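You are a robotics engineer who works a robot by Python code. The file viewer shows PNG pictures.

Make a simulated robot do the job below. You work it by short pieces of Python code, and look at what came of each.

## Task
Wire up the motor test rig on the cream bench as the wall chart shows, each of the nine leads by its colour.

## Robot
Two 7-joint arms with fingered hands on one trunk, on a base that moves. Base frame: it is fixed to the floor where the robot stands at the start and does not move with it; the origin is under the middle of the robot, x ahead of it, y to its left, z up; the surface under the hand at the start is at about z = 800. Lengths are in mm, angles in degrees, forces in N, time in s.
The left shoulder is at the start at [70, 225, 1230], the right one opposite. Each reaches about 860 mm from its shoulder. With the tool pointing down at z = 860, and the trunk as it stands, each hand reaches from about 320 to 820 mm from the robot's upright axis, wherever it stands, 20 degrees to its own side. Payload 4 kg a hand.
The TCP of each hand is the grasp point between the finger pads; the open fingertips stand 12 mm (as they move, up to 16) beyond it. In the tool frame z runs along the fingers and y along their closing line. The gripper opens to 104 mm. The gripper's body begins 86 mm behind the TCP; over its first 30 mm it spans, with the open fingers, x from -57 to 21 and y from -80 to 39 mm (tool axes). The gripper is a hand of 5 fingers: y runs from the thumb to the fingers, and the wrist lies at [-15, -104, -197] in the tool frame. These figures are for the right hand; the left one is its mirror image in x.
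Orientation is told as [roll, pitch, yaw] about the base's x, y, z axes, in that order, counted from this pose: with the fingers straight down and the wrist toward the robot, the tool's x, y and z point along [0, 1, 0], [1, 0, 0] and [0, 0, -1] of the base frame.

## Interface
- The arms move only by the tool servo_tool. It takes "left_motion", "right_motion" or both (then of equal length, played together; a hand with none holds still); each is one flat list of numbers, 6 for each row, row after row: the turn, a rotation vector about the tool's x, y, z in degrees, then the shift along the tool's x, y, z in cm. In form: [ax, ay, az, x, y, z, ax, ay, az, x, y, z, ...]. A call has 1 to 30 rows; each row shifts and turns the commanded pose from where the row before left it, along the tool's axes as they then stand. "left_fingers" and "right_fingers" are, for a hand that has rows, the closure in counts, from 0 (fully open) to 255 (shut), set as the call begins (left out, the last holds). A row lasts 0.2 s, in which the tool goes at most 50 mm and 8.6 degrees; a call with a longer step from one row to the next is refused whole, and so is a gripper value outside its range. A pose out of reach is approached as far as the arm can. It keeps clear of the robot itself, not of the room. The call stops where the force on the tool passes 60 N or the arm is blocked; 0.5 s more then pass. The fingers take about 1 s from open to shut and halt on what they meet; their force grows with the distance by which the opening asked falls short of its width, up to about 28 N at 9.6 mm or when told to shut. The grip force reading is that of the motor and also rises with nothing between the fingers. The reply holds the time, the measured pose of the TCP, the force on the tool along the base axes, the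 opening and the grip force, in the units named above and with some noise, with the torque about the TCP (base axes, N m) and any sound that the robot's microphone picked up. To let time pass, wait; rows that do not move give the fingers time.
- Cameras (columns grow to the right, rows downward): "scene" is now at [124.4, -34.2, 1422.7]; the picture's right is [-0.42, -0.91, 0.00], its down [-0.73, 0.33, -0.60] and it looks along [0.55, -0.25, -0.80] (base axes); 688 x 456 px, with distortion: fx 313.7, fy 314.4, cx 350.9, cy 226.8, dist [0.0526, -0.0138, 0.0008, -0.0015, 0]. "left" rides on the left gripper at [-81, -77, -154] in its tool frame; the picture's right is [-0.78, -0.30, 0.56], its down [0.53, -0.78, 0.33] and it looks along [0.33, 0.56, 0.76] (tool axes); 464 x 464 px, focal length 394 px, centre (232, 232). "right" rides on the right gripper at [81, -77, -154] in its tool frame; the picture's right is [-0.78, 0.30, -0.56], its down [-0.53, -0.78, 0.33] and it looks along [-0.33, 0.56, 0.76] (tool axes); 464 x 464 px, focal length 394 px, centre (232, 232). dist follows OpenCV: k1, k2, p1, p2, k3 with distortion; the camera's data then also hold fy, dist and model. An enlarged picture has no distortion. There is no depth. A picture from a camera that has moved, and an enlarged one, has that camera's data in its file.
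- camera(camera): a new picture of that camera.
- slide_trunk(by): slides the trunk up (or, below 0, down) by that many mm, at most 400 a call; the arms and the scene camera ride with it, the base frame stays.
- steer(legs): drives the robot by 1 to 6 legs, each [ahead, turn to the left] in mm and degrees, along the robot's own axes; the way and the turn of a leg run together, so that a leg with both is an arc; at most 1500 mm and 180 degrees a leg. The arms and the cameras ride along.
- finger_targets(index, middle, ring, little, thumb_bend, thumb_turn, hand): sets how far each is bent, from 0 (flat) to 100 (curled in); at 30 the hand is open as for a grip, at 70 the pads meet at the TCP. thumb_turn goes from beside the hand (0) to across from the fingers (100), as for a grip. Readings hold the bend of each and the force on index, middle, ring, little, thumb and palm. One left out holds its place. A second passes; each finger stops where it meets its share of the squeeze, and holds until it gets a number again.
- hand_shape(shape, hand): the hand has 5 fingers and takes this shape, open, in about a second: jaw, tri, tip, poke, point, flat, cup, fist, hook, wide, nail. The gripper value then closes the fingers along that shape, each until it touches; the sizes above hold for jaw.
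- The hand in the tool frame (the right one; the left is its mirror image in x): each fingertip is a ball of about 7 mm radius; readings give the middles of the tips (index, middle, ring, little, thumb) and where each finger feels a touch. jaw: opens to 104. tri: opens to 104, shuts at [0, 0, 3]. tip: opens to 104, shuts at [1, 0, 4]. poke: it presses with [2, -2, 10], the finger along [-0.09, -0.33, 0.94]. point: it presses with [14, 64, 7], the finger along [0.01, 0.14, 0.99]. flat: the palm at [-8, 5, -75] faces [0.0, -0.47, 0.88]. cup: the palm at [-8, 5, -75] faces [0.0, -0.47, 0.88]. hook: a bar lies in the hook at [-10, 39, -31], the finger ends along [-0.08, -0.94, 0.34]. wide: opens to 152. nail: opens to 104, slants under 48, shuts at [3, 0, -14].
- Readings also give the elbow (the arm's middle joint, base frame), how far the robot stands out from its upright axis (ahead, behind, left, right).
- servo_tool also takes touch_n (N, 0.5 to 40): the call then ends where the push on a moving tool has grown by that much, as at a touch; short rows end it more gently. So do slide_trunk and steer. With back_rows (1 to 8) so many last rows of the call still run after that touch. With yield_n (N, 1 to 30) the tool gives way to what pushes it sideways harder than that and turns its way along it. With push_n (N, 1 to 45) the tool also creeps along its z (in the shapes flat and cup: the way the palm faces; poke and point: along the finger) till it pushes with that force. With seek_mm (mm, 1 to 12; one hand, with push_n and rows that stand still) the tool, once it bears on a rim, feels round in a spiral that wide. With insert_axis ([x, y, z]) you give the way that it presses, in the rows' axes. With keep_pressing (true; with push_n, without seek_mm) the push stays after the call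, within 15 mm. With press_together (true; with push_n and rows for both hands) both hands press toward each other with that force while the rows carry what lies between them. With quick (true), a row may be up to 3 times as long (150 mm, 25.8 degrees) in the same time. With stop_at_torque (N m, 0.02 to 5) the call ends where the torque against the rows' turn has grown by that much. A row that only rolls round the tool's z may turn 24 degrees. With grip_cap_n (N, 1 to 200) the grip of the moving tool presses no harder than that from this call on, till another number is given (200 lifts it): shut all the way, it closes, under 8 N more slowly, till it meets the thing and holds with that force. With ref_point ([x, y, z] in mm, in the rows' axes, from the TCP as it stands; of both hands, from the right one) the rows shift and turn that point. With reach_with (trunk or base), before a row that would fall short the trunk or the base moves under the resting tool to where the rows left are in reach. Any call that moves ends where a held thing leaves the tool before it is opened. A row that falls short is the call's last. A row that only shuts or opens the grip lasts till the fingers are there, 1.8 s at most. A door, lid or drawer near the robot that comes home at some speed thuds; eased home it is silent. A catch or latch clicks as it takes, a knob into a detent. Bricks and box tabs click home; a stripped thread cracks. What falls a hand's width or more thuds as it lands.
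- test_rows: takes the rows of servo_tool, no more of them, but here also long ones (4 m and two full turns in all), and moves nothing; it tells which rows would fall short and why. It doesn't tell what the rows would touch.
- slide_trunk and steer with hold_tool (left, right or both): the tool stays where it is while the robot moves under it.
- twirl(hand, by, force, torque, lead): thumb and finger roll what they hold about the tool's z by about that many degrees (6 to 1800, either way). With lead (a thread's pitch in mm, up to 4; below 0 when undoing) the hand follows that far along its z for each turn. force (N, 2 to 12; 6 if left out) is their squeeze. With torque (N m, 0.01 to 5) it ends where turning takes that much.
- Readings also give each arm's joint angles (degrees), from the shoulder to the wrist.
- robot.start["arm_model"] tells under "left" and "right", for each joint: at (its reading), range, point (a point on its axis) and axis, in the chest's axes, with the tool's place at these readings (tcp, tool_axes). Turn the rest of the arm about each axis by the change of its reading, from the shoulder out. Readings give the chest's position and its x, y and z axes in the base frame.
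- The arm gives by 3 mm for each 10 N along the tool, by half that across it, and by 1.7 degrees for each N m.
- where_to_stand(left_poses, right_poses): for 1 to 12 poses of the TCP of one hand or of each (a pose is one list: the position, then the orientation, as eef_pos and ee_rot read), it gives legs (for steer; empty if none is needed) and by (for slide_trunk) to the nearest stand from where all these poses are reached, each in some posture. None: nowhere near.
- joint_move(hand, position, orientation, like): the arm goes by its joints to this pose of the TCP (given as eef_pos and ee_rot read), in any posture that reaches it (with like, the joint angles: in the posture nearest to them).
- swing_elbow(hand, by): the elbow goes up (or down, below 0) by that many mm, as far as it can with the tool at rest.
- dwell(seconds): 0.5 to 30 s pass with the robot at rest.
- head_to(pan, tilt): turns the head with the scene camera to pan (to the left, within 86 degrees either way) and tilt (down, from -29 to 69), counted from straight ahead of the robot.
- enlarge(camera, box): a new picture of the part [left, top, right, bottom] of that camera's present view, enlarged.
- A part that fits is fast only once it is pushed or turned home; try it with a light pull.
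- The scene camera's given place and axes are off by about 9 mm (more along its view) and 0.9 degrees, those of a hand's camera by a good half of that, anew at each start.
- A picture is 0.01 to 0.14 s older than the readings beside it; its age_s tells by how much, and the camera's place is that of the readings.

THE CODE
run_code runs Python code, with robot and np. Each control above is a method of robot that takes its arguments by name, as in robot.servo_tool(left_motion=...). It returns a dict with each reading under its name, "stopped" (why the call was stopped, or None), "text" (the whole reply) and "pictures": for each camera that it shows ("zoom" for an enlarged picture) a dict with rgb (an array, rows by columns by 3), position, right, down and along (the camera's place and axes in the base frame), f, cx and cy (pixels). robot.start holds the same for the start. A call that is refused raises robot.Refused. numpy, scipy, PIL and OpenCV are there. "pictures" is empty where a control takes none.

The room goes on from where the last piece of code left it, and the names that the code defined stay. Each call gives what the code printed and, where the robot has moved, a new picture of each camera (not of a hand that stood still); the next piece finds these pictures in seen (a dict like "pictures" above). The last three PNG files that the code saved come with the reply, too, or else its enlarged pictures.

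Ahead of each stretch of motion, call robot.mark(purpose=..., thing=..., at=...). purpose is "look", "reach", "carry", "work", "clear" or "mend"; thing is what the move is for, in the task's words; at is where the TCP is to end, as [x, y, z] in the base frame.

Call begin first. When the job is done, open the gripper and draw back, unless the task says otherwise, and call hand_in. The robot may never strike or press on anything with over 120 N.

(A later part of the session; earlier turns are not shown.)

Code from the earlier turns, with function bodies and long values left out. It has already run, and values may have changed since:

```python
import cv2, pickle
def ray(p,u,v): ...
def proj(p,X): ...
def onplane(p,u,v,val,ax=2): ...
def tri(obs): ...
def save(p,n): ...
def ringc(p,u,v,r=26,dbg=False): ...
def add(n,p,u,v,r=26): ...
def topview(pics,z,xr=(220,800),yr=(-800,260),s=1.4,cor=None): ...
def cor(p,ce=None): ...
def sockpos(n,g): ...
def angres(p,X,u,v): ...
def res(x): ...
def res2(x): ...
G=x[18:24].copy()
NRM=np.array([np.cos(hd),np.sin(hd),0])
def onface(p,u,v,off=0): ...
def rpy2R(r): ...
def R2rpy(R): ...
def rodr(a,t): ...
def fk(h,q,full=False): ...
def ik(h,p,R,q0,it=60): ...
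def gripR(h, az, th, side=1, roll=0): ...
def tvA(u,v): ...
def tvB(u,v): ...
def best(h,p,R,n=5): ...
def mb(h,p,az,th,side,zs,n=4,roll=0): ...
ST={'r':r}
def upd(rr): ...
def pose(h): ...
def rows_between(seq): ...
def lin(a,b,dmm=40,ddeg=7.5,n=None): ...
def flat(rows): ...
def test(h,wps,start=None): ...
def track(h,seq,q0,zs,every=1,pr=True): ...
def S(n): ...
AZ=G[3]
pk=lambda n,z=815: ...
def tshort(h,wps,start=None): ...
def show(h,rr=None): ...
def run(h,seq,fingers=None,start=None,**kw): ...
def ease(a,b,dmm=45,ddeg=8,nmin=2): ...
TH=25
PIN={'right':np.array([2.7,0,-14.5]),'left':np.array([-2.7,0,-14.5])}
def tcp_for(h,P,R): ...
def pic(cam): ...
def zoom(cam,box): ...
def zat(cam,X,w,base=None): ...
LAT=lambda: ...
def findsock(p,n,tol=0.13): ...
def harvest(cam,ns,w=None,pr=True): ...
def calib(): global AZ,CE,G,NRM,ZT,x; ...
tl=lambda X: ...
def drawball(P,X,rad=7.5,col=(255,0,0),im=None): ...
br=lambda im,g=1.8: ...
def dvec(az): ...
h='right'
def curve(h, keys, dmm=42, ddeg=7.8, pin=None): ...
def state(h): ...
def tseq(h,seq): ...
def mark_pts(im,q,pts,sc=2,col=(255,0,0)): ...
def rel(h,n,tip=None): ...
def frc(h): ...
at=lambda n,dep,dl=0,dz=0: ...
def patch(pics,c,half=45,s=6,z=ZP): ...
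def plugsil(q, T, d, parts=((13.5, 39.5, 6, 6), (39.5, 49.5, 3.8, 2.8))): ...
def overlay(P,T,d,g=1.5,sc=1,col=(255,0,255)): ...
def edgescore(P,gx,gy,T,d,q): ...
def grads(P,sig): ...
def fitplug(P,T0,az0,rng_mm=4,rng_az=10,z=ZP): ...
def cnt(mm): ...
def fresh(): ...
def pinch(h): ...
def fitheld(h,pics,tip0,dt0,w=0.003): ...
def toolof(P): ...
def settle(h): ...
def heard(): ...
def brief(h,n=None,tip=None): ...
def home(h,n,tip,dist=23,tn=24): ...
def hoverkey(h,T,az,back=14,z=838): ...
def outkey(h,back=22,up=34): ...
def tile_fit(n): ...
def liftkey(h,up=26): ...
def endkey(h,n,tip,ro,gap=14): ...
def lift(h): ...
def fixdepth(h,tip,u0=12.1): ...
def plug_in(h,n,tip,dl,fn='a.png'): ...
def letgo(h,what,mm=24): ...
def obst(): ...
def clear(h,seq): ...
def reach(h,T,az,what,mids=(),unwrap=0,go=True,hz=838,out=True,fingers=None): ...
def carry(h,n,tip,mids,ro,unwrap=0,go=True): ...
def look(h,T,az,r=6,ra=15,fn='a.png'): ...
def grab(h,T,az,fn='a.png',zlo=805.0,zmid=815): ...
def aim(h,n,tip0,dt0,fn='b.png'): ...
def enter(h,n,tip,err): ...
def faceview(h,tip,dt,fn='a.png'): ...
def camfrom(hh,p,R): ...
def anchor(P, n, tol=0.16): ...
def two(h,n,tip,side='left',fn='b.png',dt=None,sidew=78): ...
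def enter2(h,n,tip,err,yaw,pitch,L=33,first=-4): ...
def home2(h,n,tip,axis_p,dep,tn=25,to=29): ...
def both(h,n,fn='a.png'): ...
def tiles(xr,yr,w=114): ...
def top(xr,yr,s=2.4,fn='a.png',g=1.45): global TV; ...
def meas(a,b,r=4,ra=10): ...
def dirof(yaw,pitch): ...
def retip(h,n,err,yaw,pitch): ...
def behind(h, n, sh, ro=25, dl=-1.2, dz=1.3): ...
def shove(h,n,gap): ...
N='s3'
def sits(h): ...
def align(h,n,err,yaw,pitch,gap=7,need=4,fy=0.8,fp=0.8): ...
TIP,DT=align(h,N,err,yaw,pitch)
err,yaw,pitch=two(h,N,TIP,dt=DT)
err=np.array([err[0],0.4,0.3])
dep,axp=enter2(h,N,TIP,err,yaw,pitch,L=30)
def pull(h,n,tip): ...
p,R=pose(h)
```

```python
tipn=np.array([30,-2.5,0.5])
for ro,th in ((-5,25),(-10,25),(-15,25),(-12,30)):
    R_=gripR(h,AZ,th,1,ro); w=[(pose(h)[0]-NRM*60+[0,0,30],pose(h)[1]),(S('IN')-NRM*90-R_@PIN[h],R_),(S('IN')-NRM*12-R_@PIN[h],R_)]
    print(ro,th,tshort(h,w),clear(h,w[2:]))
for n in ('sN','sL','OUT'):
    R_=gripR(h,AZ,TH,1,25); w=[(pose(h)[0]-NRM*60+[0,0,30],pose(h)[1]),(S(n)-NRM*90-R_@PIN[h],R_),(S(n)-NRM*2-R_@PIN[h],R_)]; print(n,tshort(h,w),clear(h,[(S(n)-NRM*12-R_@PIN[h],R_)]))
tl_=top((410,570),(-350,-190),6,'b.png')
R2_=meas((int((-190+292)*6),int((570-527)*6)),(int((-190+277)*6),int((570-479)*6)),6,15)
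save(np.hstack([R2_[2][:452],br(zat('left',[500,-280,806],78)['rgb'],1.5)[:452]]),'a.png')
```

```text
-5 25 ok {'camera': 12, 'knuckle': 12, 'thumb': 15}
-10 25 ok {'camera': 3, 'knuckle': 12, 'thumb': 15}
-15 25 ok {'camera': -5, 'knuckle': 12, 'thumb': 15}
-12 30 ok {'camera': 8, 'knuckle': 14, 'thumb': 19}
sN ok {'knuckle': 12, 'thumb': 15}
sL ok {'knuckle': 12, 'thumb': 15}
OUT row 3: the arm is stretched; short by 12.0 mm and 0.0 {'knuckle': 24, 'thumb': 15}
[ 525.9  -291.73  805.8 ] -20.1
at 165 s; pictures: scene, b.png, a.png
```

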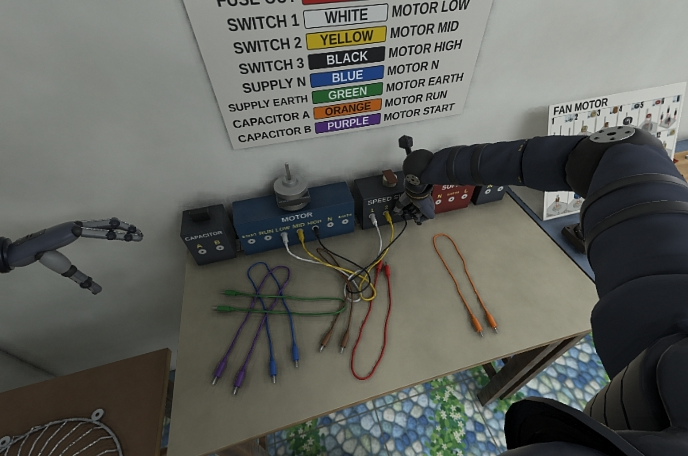

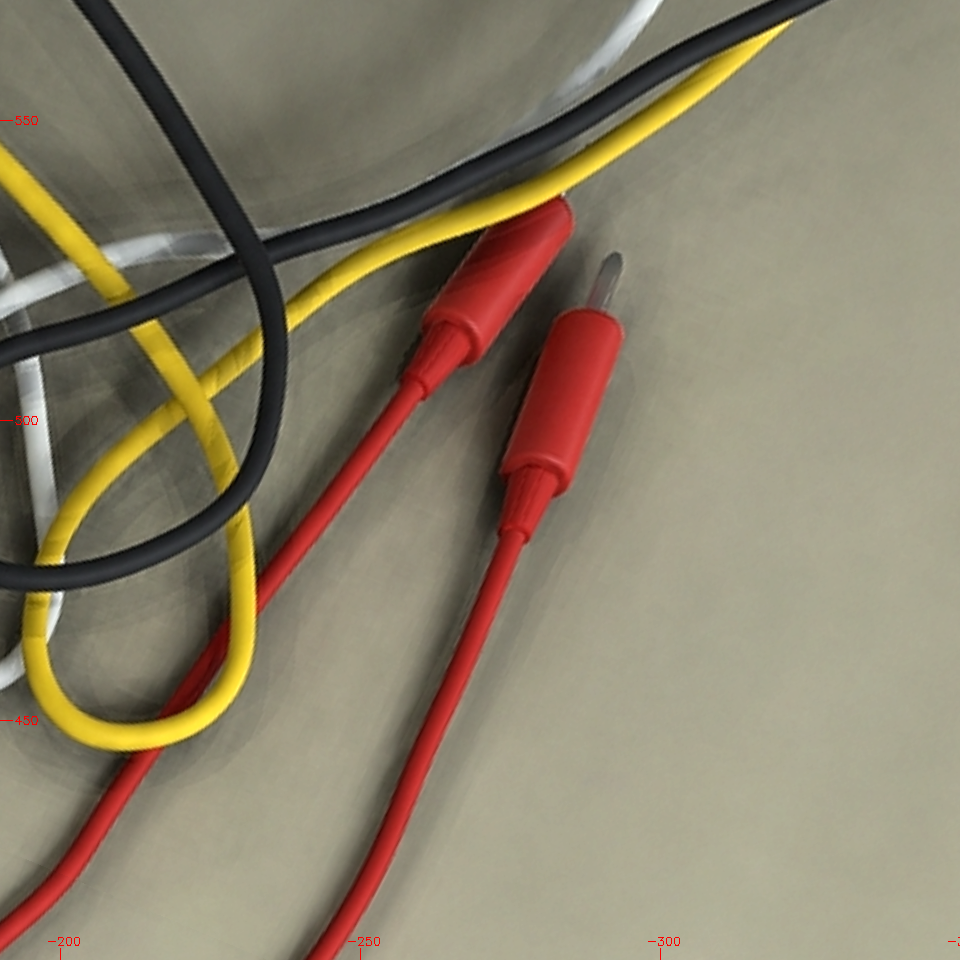

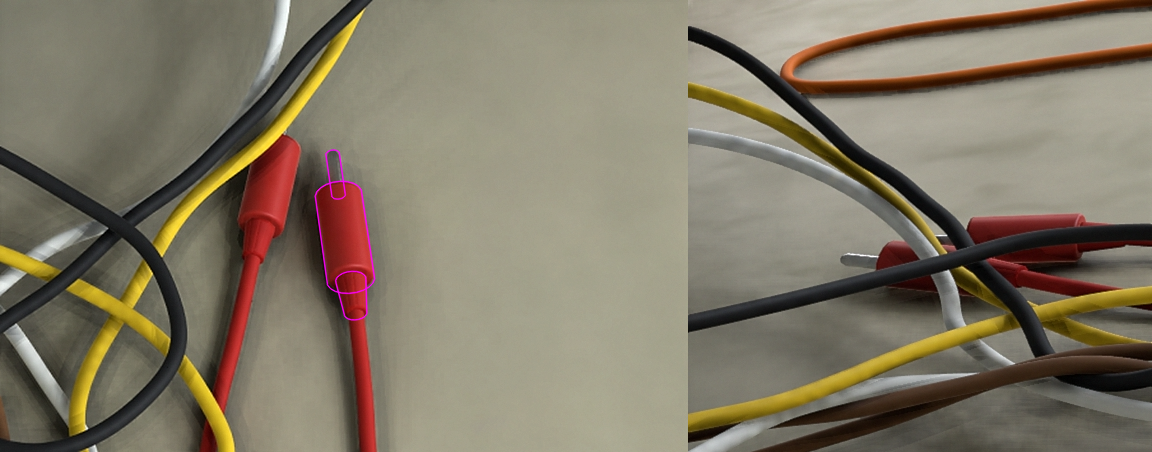

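```python
T,az=R2_[0],R2_[1]; GR=34
letgo(h,'black lead in SWITCH 3',22)
if reach(h,T,az,'red lead, first plug',[(np.array([540,-350,885]),-14,TH,12)],hz=845,fingers=cnt(20)):
    T,az=look(h,T,az,4,10)
```

```text
test ok 9 {}
t 169.4 stop  F [-1.   -0.01 -0.2 ] grip 0.0 gap 20.4 ff [0.1, 0.0, 0.0, 0.0, 0.1, 0.1] [] rel 
plug [ 527.5  -289.99  805.8 ] -19.8 moved [1.6  1.74] 0.3
at 169 s; pictures: scene, right, a.png
```

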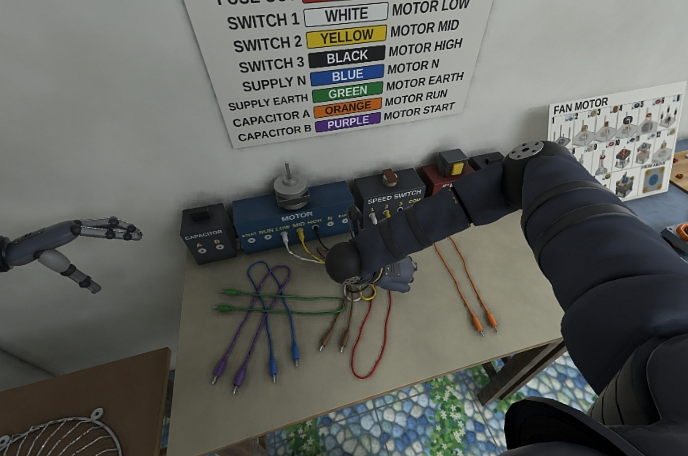

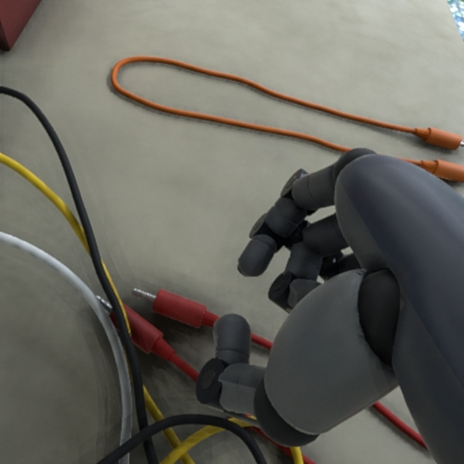

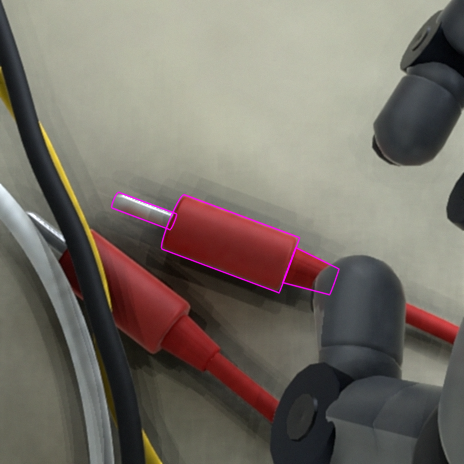

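```python
def down(h,T,az,zlo=805.0,zmid=815,roll=0,side=0):
    Rg=gripR(h,az,TH,1,roll); P=T-GR*dvec(az)+side*dvec(az+90); p,R=pose(h)
    a=tcp_for(h,[P[0],P[1],zmid],Rg); b=tcp_for(h,[P[0],P[1],zlo],Rg)
    run(h,lin((p,R),a,10,4)); 
    run(h,lin(a,b,2.5),start=a,touch_n=2.5); brief(h); p,R=pose(h); z=[(p+R@np.array(ST['r'][h+'_fingertips'][i]))[2] for i in (0,4)]
    print('pinch at',p+R@PIN[h],'want',P,'tips z',np.round(z,1)); return np.mean(z)
def take(h,T,az,fn='a.png'):
    pinch(h); brief(h)
    p,R=pose(h); A=zat(h,p+R@PIN[h],190); p,R=toolof(A)
    T2,az2=fitplug(A,T,az,4,10); tip=fixdepth(h,R.T@(T2-p)); dt=R.T@dvec(az2); print('tip in hand',tip,dt)
    save(overlay(A,T2,dvec(az2),1.5),fn); return tip,dt
z=down(h,T,az,zmid=818,roll=2,side=-0.5)
if z<810: TIP,DT=take(h,T,az); sits(h)
else: p,R=pose(h); save(br(zat(h,p+R@PIN[h],190)['rgb'],1.5),'a.png')
```

```text
t 172.6 stop stopped in row 6 (right hand): the force on the tool changed F [-0.07  0.6   1.  ] grip 0.0 gap 20.4 ff [0.1, 0.1, 0.1, 0.0, 0.9, 0.1] [] rel 
pinch at [ 495.72 -279.09  808.55] want [ 495.35 -278.94  805.8 ] tips z [807.3 809.7]
t 174.7 stop  F [ 0.79 -0.72  2.8 ] grip 5.6 gap 5.0 ff [5.8, 0.1, 0.1, 0.0, 5.6, 0.0] [] rel 
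tip in hand [34.07 -3.96  2.53] [ 0.9  -0.01  0.43]
tips [  3.5   7.6 -13. ] [  3.1 -13.2 -15.4] touch [[2.7, 4.0, -12.7], None, None, None, [1.8, -7.9, -12.8]]
at 175 s; pictures: scene, right, a.png
```

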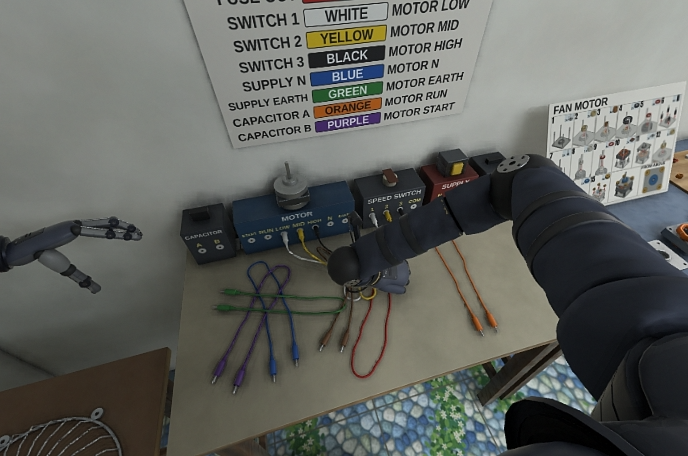

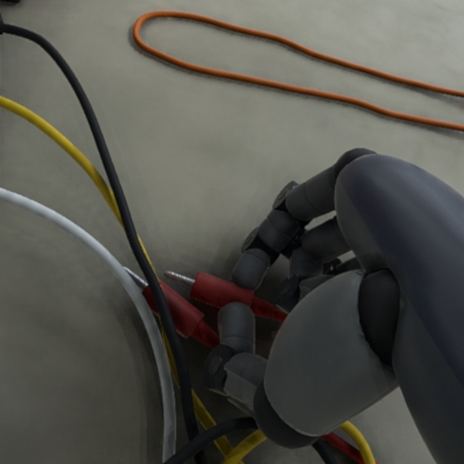

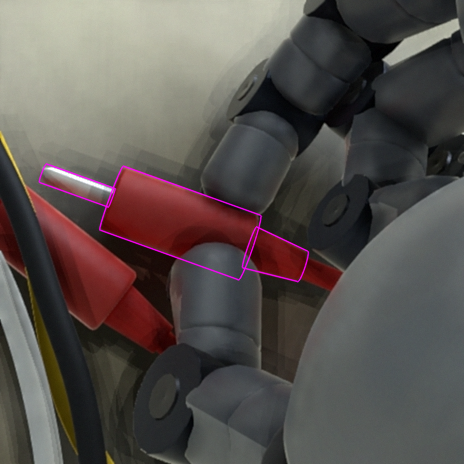

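```python
JOB='red lead into FUSE OUT'; N='OUT'
robot.mark(purpose='carry',thing=JOB,at=(S(N)-NRM*10-[0,0,12]).round(1).tolist())
p,R=pose(h); run(h,[(p,R)]+lin((p,R),(p+[-3,-4,16],R),8),fingers=255,grip_cap_n=12); brief(h)
if sits(h) and carry(h,N,TIP,[(np.array([490,-420,862]),-28,TH,8),(np.array([515,-620,862]),-22,TH,12)],12):
    sits(h); err,yaw,pitch=two(h,N,TIP)
```

```text
t 176.0 stop  F [ 0.76  0.39 -0.2 ] grip 11.9 gap 3.6 ff [10.7, 0.0, 0.0, 0.1, 10.5, 0.0] [] rel 
tips [  3.5   7.6 -13. ] [  3.1 -13.2 -15.4] touch [[4.5, 2.6, -10.9], None, None, None, [3.8, -7.4, -10.9]]
test ok 13 {} home {'thumb': 19}
t 179.1 stop  F [ 0.57  0.27 -0.9 ] grip 12.0 gap 3.6 ff [10.6, 0.0, 0.0, 0.0, 10.1, 0.0] [] rel [-14.54  -2.29  -1.53]
tips [  3.5   7.6 -13. ] [  3.1 -13.2 -15.4] touch [[3.2, 2.7, -11.0], None, None, None, [3.4, -8.0, -11.0]]
tip err [-13.88  -4.34  -3.83] yaw 0.8 pitch 3.6 shift [ 0.72 -2.37 -4.3 ]
at 179 s; pictures: scene, right, b.png
```

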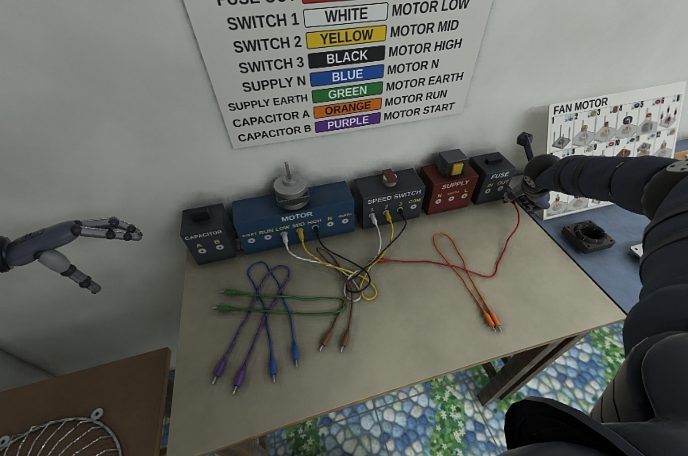

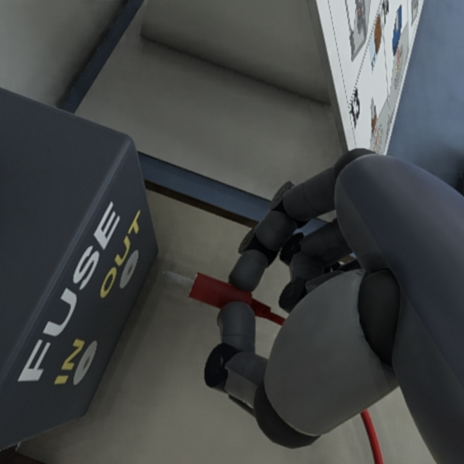

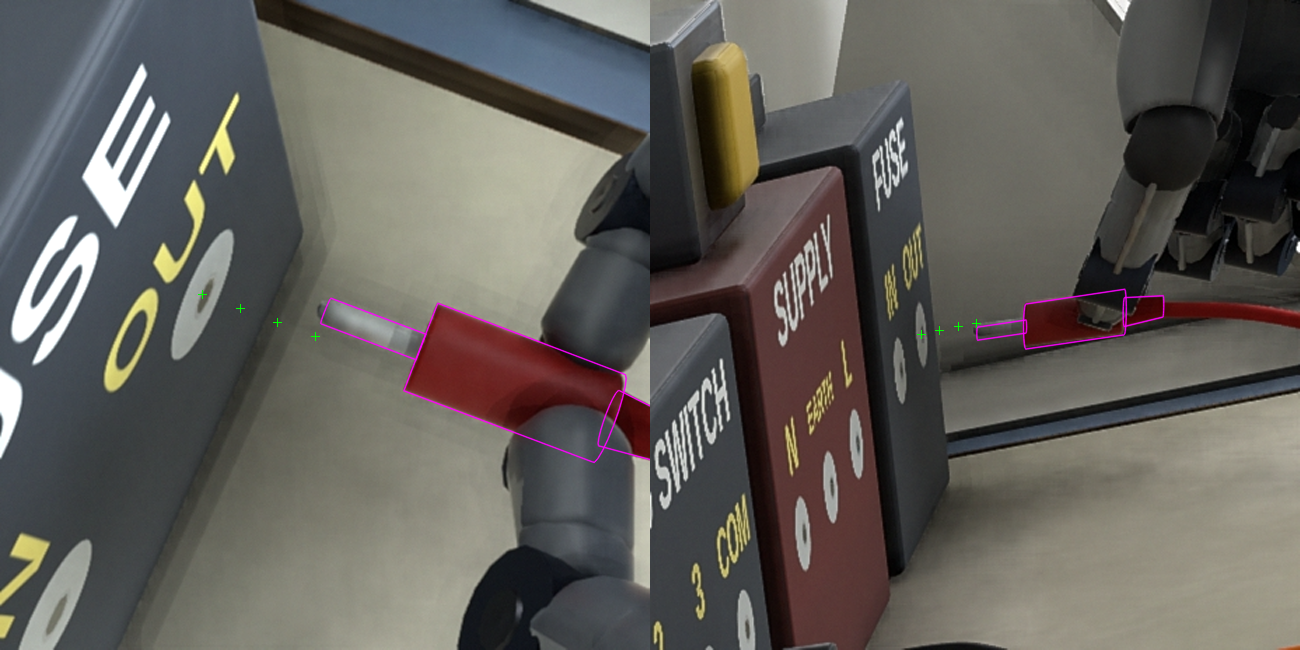

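```python
Bs=zoom('scene',[490,130,604,230]); Cs=zoom('left',[364,0,464,100]); As=zoom('right',[264,0,464,200])
save(br(Bs['rgb'],1.3),'a.png'); save(np.hstack([br(Cs['rgb'],1.3),br(As['rgb'],1.3)]),'b.png')
```

```text
at 179 s; pictures: a.png, b.png
```

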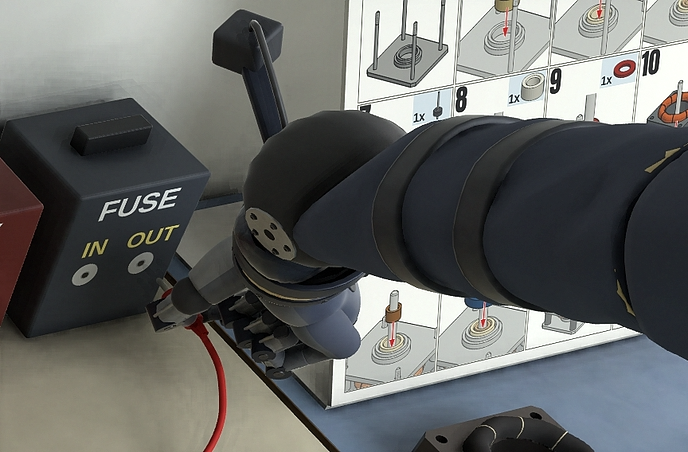

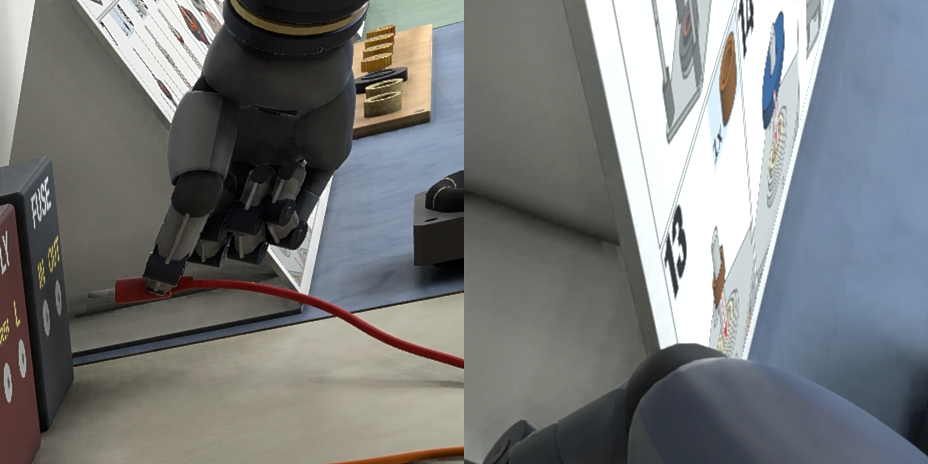

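```python
c0,e=tri([(cor(Bs),328,408),(cor(Cs),302,311)]); print('poster foot',c0,e,'lat from OUT',(c0-S('OUT'))@LAT(),'depth',(c0-S('OUT'))@NRM)
lat0=(c0-G[:3])@LAT()
def onlat(P,u,v,l):
    o,d=ray(cor(P),u,v); return o+d*(l-(o-G[:3])@LAT())/(d@LAT())
e1=onlat(Bs,346,0,lat0); e2=onlat(Cs,78,0,lat0); e3=onlat(As,570-464,0,lat0)
for X in (e1,e2,e3): print(X,(X-S('OUT'))@NRM,X[2])
p,R=pose(h)
for nm,c in dict(indexPIP=[3,57,-40],littleMCP=[-50,45,-85],littlePIP=[-48,42,-45],indexMCP=[10,45,-90],ringPIP=[-30,45,-35]).items():
    X=p+R@np.array(c)-S('OUT'); print(nm,X@NRM,X@LAT(),X[2])
```

```text
poster foot [ 488.07 -760.64  799.54] [0.9, 0.9] lat from OUT -79.07033654662649 depth -108.65786568740545
[ 610.15 -774.64 1010.95] 14.220956155527636 1010.9511146135825
[ 582.89 -771.51  973.48] -13.214931756016586 973.4814240440866
[ 561.9  -769.11  929.81] -34.34314086087133 929.8126757525276
indexPIP -60.41508355963502 -67.43323358685811 10.366872992468984
littleMCP -127.42186503694963 -59.88002814811513 31.128383622756814
littlePIP -108.85484346635425 -49.28609254814859 -2.8721198808798363
indexMCP -75.03658060156657 -66.12707200995716 60.141422374535864
ringPIP -88.3138413390353 -51.83635749959886 -5.008326865907861
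at 179 s; pictures: none, as the robot has not moved
```

```python
err=np.array([err[0],err[1],-3.1])
TIP,DT=align(h,N,err,yaw,pitch,fy=0,fp=0.6)
err,yaw,pitch=two(h,N,TIP,dt=DT)
C=anchor(zat('left',S(N)-NRM*15,40),N); im=cv2.resize(br(C['rgb'],1.6),None,fx=1.5,fy=1.5,interpolation=cv2.INTER_CUBIC); mark_pts(im,cor(C),[S(N)-NRM*k for k in (0,5,10,15,20)],1.5,(0,255,0)); save(im,'a.png')
```

```text
k 1 left [0.81 1.45] {'thumb': 20} ok
t 179.8 stop  F [ 0.62  0.78 -0.6 ] grip 12.2 gap 3.6 ff [10.7, 0.1, 0.1, 0.0, 10.1, 0.0] [] rel [-4.95  1.39 -1.41]
tip err [-6.31  1.22 -1.81] yaw 0.3 pitch 1.7 shift [-1.37  0.09 -0.29]
at 180 s; pictures: scene, right, b.png, a.png
```

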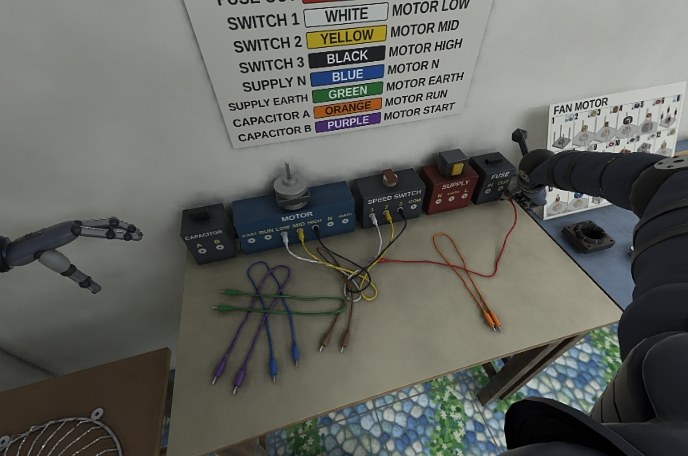

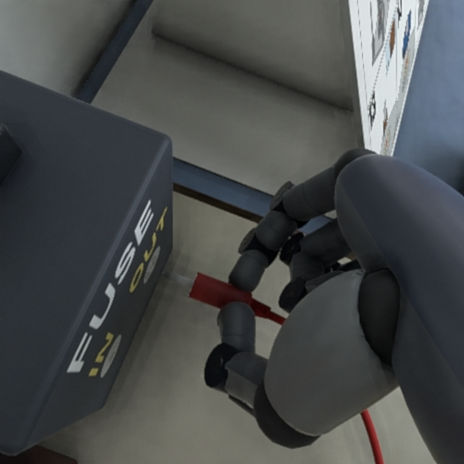

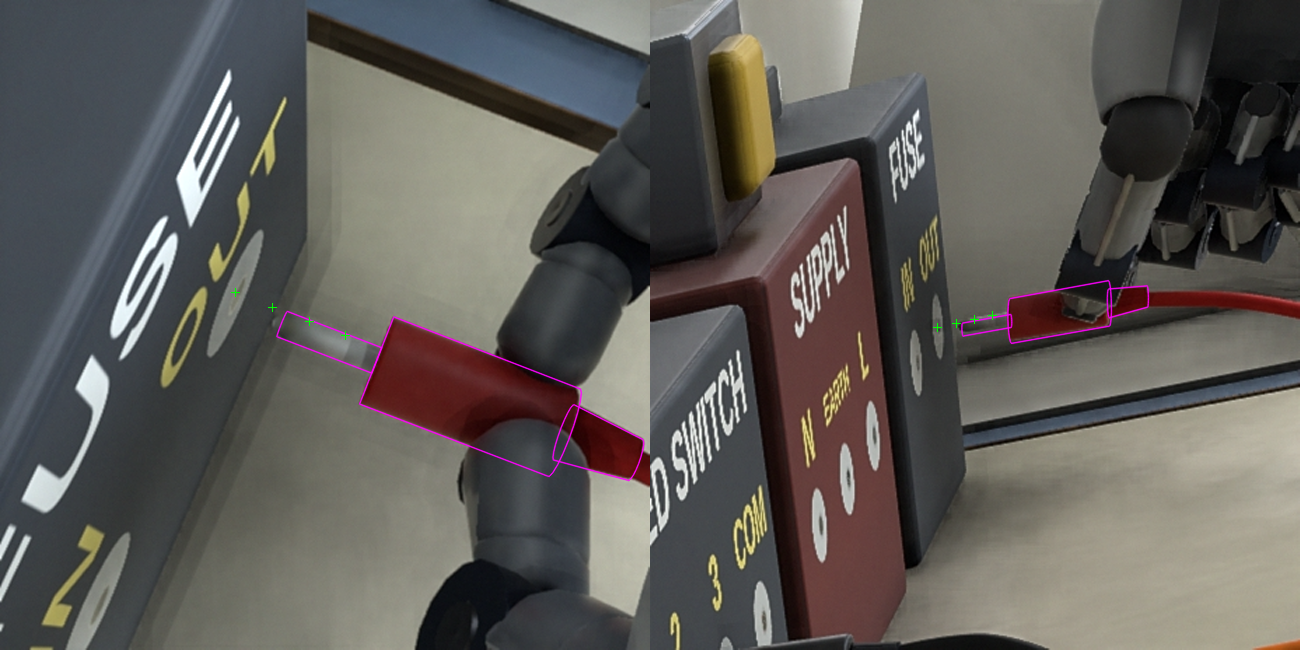

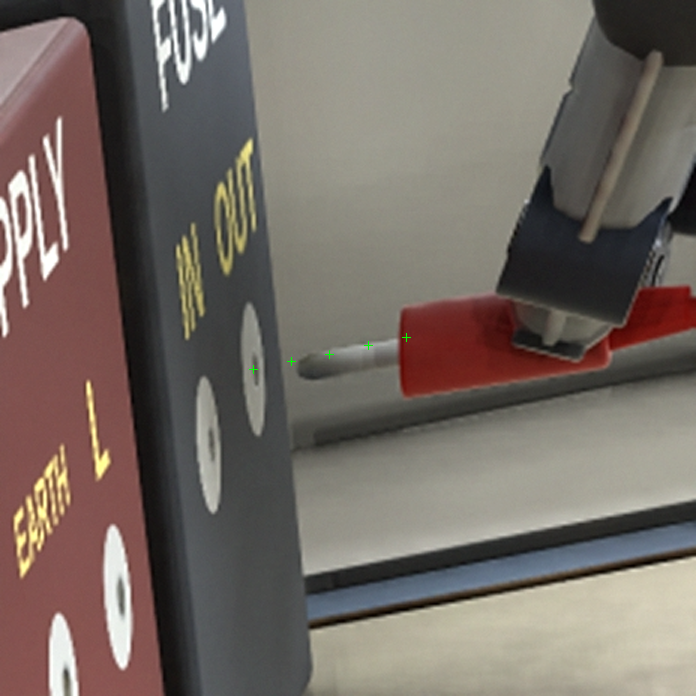

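```python
def enter2(h,n,tip,err,yaw,pitch,L=33,first=-4):
    p,R=pose(h); base=lambda dep:p+NRM*(dep-err[0])-LAT()*err[1]-[0,0,err[2]]
    st=LAT()*L*np.sin(np.radians(yaw))+np.array([0,0,L*np.sin(np.radians(pitch))])
    robot.mark(purpose='work',thing=JOB,at=(base(15)+st).round(1).tolist())
    a,b,c=(base(first),R),(base(4.0),R),(base(8)+0.6*st,R)
    run(h,lin((p,R),a,3.5)+lin(a,b,2)+lin(b,c,2),touch_n=5,fingers=255,grip_cap_n=200); brief(h,n,tip)
    moved=pose(h)[0]-p; dep=err[0]+moved@NRM; print('  depth',round(dep,1)); return dep,base(0)+st
def finish(h,n,tip,err,yaw,pitch,L=33,to=29):
    dep,axp=enter2(h,n,tip,err,yaw,pitch,L=L); good=sits(h); ok=False
    if dep>2.5 and good:
        ok=home2(h,n,tip,axp,dep,to=to)
        if ok: pull(h,n,tip)
    both(h,n); print('SNAPPED' if ok else 'NOT YET'); return ok
ok=finish(h,N,TIP,np.array([-5.9,1.7,-0.7]),0.5,3.3,L=35)
```

```text
t 182.0 stop  F [-2.83  0.08 -0.1 ] grip 27.7 gap 1.7 ff [24.6, 0.1, 0.1, 0.0, 25.1, 0.0] [] rel [ 7.44 -0.33 -0.  ]
  depth 6.5
tips [  3.5   7.6 -13. ] [  2.1 -12.3 -15.1] touch [[2.6, 3.7, -9.3], None, None, None, [3.7, -8.1, -9.5]]
NOT YET
at 182 s; pictures: scene, right, a.png
```

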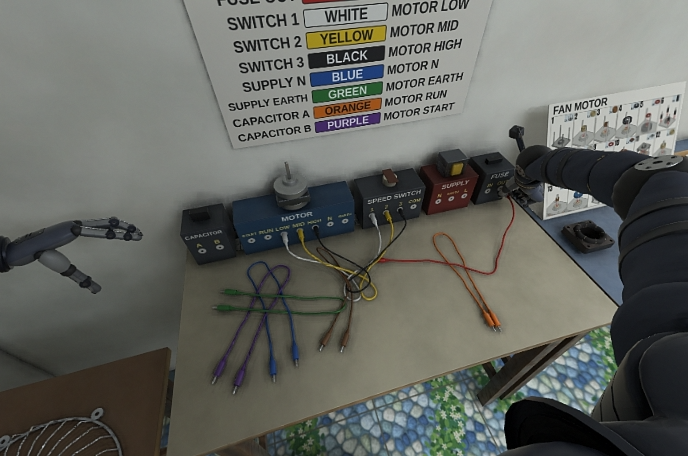

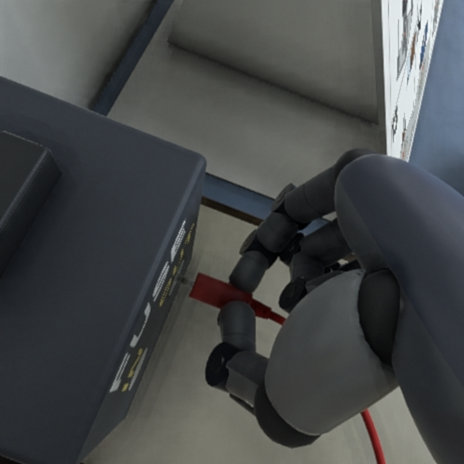

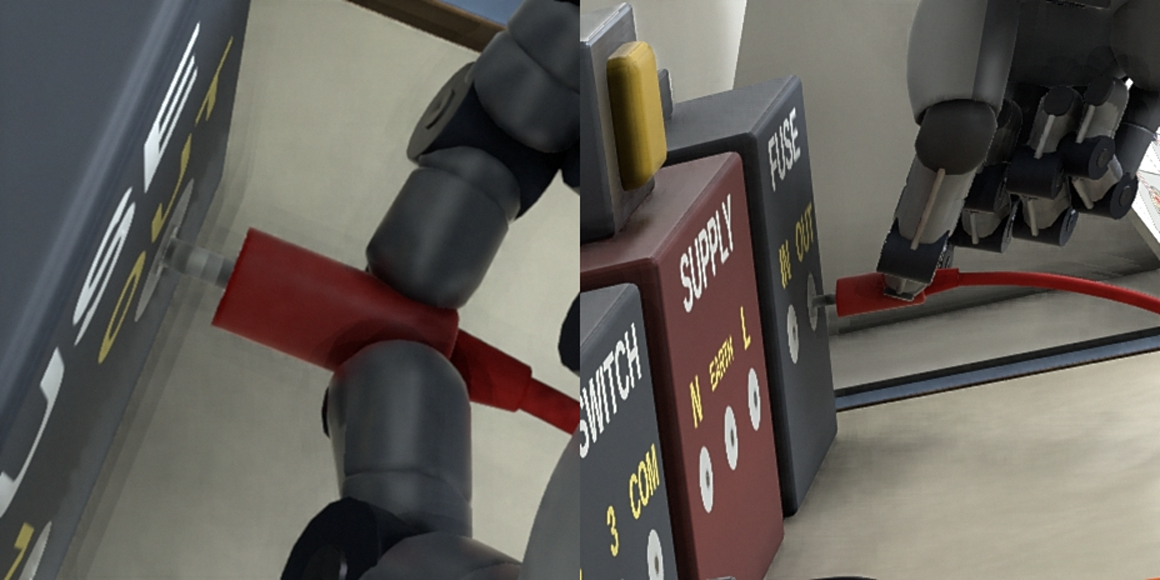

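```python
def sits(h):
    ft=np.array(ST['r'][h+'_fingertips']); tc=ST['r'].get(h+'_touch'); print('tips',ft[0],ft[4],'touch',tc)
    if not tc or tc[0] is None or tc[4] is None: return False
    return ft[0,1]-ft[4,1]>17.5 and (tc[0][2]+tc[4][2])/2>(ft[0,2]+ft[4,2])/2+0.3
ok=home(h,N,TIP,dist=21,tn=23)
if ok: pull(h,N,TIP)
both(h,N)
tl_=top((400,640),(-480,-150),4,'b.png')
```

```text
t 184.3 stop  F [-19.45   4.61   2.2 ] grip 28.2 gap 2.4 ff [24.6, 0.0, 0.1, 0.0, 30.3, 0.1] ['heard: snap'] rel [19.6  -1.65  1.83]
t 185.3 stop  F [ 6.57 -1.96  0.6 ] grip 27.8 gap 1.6 ff [27.9, 0.1, 0.0, 0.1, 25.3, 0.0] [] rel [17.93  0.25  2.19]
at 185 s; pictures: scene, right, a.png, b.png
```

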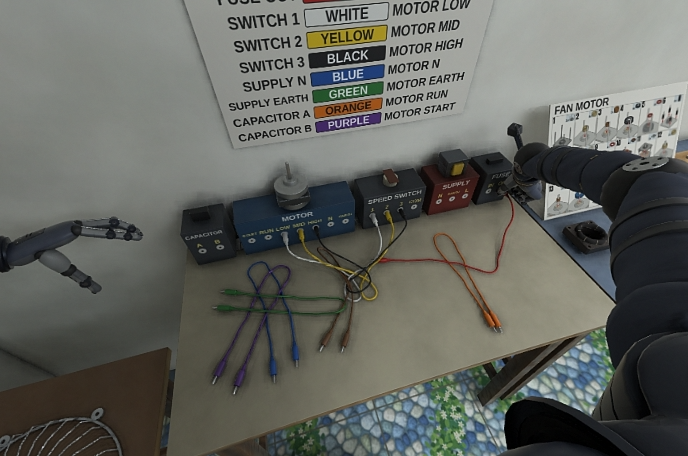

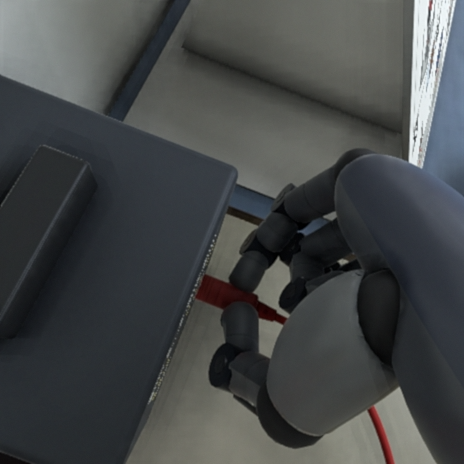

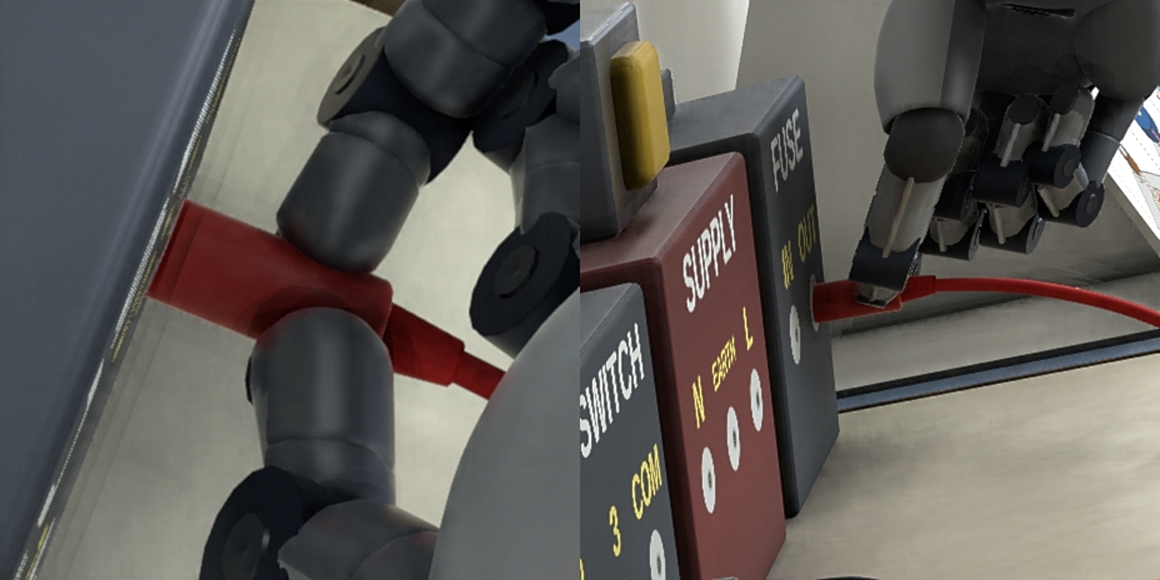

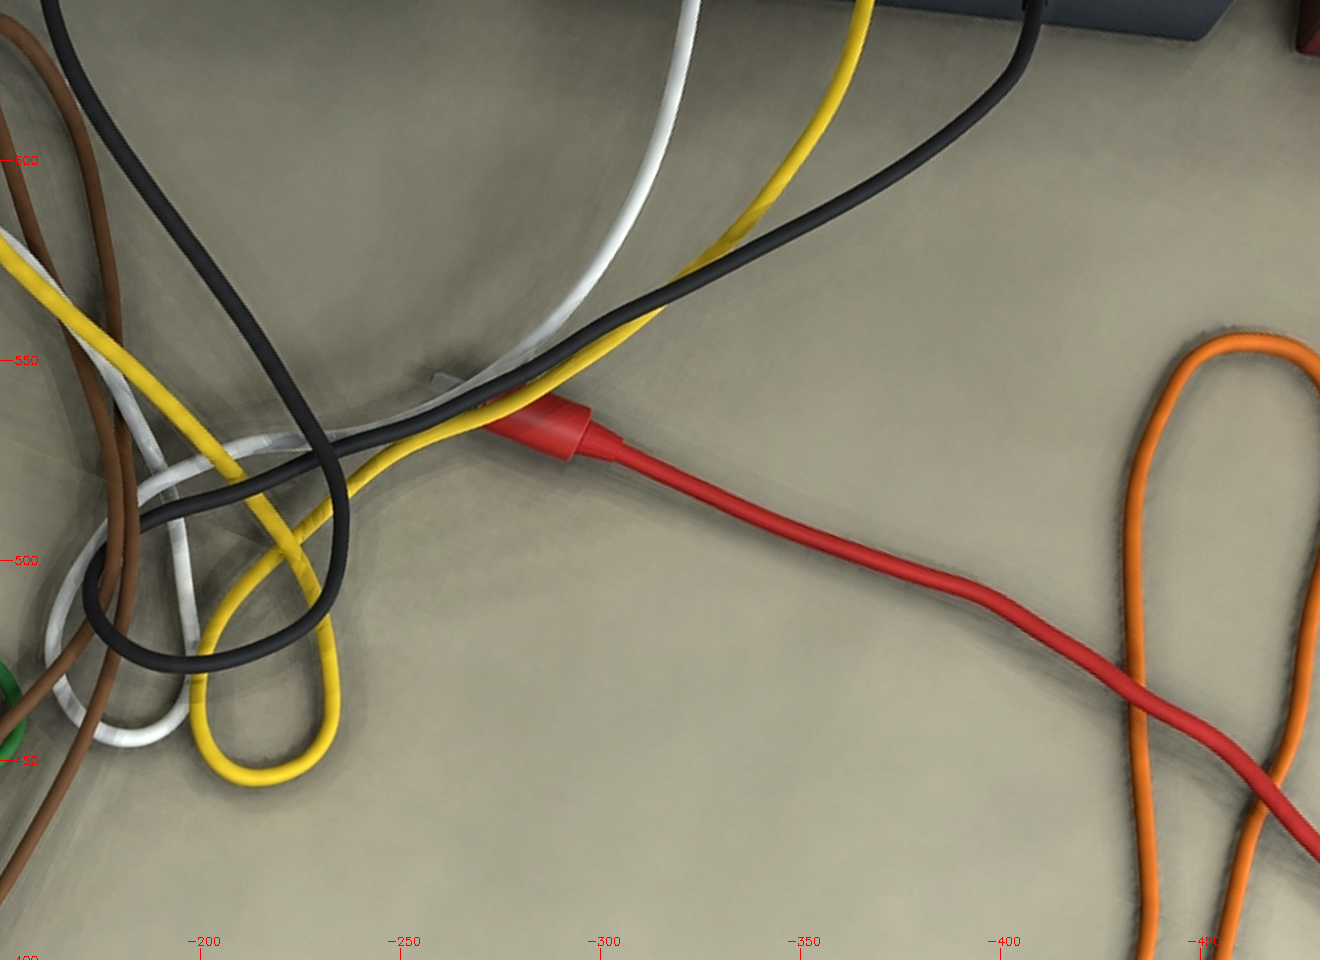

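```python
R1_=meas((432,379),(622,451),4,10); T,az=R1_[0],R1_[1]
letgo(h,'red lead in FUSE OUT',22)
s0=state(h); hk=hoverkey(h,T,az,back=26,z=842)
seq=curve(h,[s0,(s0[0]-NRM*16+LAT()*6+[0,0,34],s0[1],TH,s0[3]-4),(np.array([520,-540,895]),28,TH,4),hk]); t=tseq(h,seq); print(t,clear(h,seq[2:]))
if t=='ok':
    robot.mark(purpose='reach',thing='red lead, second plug',at=tcp_for(h,T-34*dvec(az),gripR(h,az,TH))[0].round(1).tolist())
    run(h,seq); brief(h); T,az=look(h,T,az,4,10)
    save(np.hstack([R1_[2][:452],br(zat('left',T-40*dvec(az),78)['rgb'],1.5)[:452]]),'b.png')
```

```text
[ 544.21 -257.26  805.8 ] 68.6
ok {}
t 190.9 stop  F [-0.57 -0.27  0.1 ] grip 0.0 gap 22.7 ff [0.1, 0.0, 0.1, 0.1, 0.1, 0.0] [] rel 
plug [ 545.02 -257.26  805.8 ] 68.4 moved [ 0.81 -0.01] -0.1
at 191 s; pictures: scene, right, a.png, b.png
```

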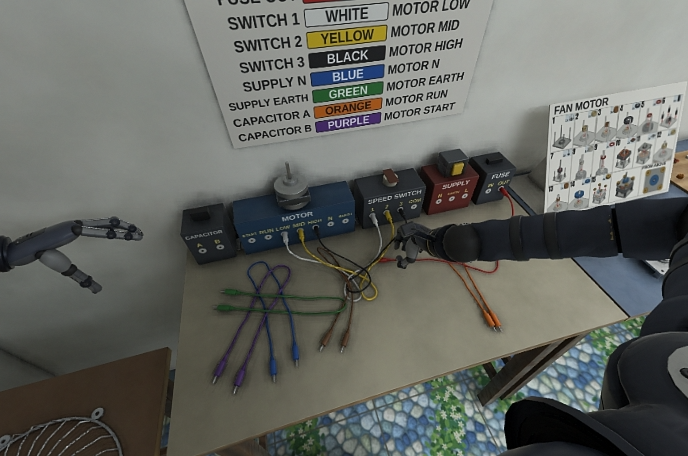

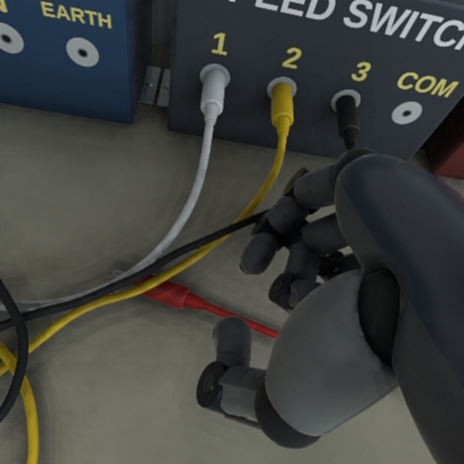

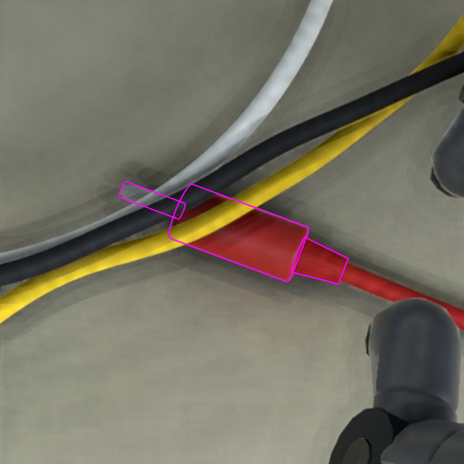

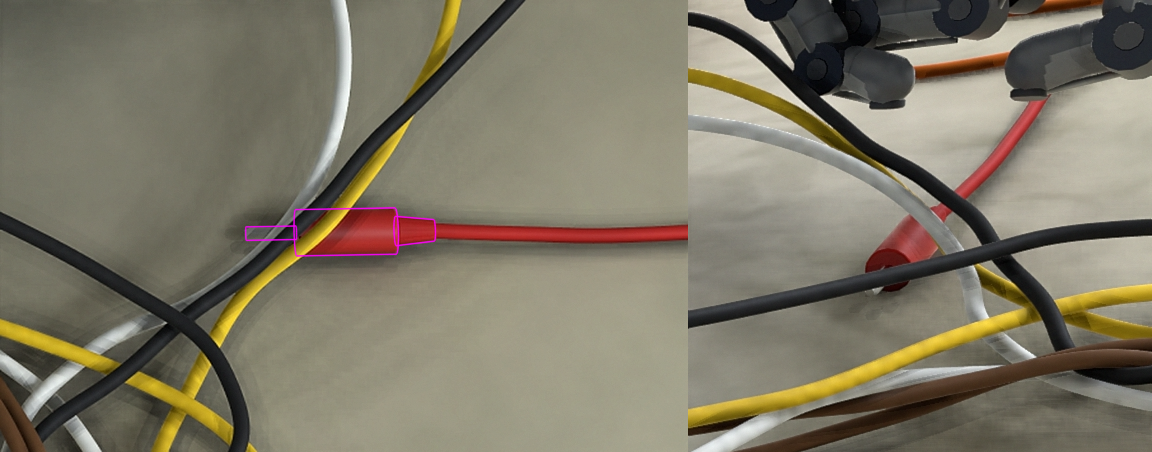

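```python
Rg=gripR(h,az,TH); atp=lambda s,z:tcp_for(h,np.r_[(T-s*dvec(az))[:2],z],Rg)
p,R=pose(h)
run(h,lin((p,R),atp(70,816),10)+lin(atp(70,816),atp(62,810.5),6)+lin(atp(62,810.5),atp(34.5,810),7),touch_n=5); brief(h)
p,R=pose(h); print(p+R@PIN[h],(T-(p+R@PIN[h]))@dvec(az))
A=zat(h,p+R@PIN[h],200); T2,az2=fitplug(A,T,az,4,10); print(T2,az2); save(np.hstack([overlay(A,T2,dvec(az2),1.5),br(zat('left',T-40*dvec(az),78)['rgb'],1.5)]),'a.png')
```

```text
t 193.8 stop  F [ 0.34 -1.17 -0.1 ] grip 0.2 gap 21.8 ff [0.1, 0.0, 0.1, 0.1, 0.1, 0.0] [] rel 
[ 532.49 -289.51  811.52] 34.59428248093918
[ 544.02 -256.97  805.8 ] 68.7096104295474
at 195 s; pictures: scene, right, a.png
```

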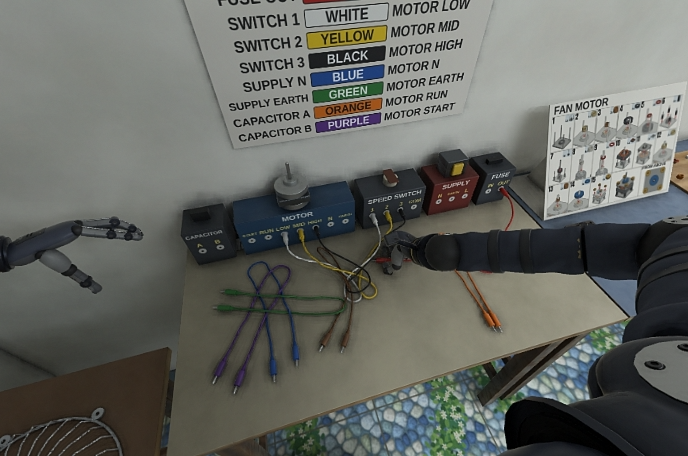

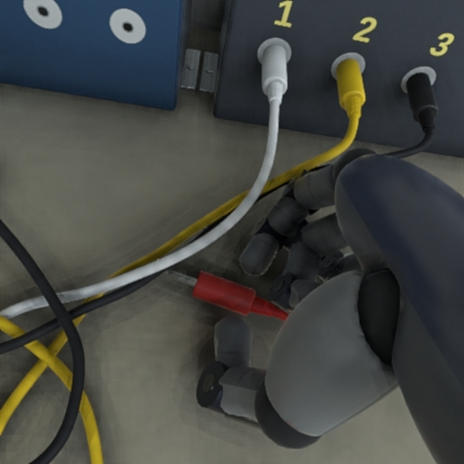

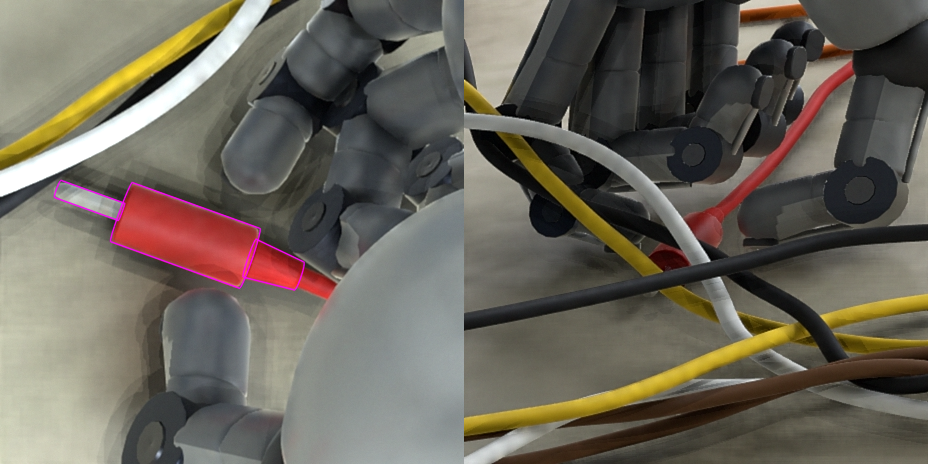

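```python
T,az=T2,az2; p,R=pose(h)
b=(p+dvec(az)*1.0+[0,0,-6.5],R); run(h,lin((p,R),b,2.2),touch_n=2.5); brief(h); p,R=pose(h); print(p+R@PIN[h])
TIP,DT=take(h,T,az)
JOB='red lead into SWITCH COM'; N='COM'
robot.mark(purpose='carry',thing=JOB,at=(S(N)-NRM*10-[0,0,12]).round(1).tolist())
p,R=pose(h); run(h,[(p,R)]+lin((p,R),(p-dvec(az)*22+[0,0,16],R),9),fingers=255,grip_cap_n=12); brief(h)
if sits(h) and carry(h,N,TIP,[(np.array([520,-375,860]),45,TH,12)],25):
    sits(h); err,yaw,pitch=two(h,N,TIP)
```

```text
t 195.8 stop stopped in row 3 (right hand): the force on the tool changed F [-0.08 -1.92  0.8 ] grip 0.0 gap 21.9 ff [0.1, 0.0, 0.1, 0.0, 0.0, 0.0] [] rel 
[ 533.27 -289.4   808.32]
t 197.3 stop  F [-0.49 -0.16  3.6 ] grip 5.2 gap 6.4 ff [6.3, 0.0, 0.0, 0.0, 6.0, 0.1] [] rel 
tip in hand [33.31 -4.34  2.18] [ 0.9  -0.04  0.43]
t 198.8 stop  F [ 0.67  0.28 -0.7 ] grip 5.2 gap 4.4 ff [6.3, 0.0, 0.0, 0.1, 6.2, 0.0] [] rel 
tips [  3.6   7.4 -12.7] [  2.1 -12.8 -15.4] touch [[3.2, 2.5, -12.1], None, None, None, [2.1, -7.8, -12.6]]
test ok 13 {} home {'knuckle': 15, 'thumb': 18}
t 201.7 stop  F [ 0.54  0.57 -0.8 ] grip 5.9 gap 4.4 ff [6.2, 0.0, 0.0, 0.0, 6.1, 0.1] [] rel [-12.78  -1.37  -1.79]
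tips [  3.6   7.4 -12.7] [  2.1 -12.8 -15.4] touch [[3.6, 4.9, -12.8], None, None, None, [2.7, -7.5, -12.8]]
tip err [-14.31   1.09  -4.08] yaw 4.7 pitch 1.1 shift [-1.42  0.16 -2.96]
at 202 s; pictures: scene, right, a.png, b.png
```

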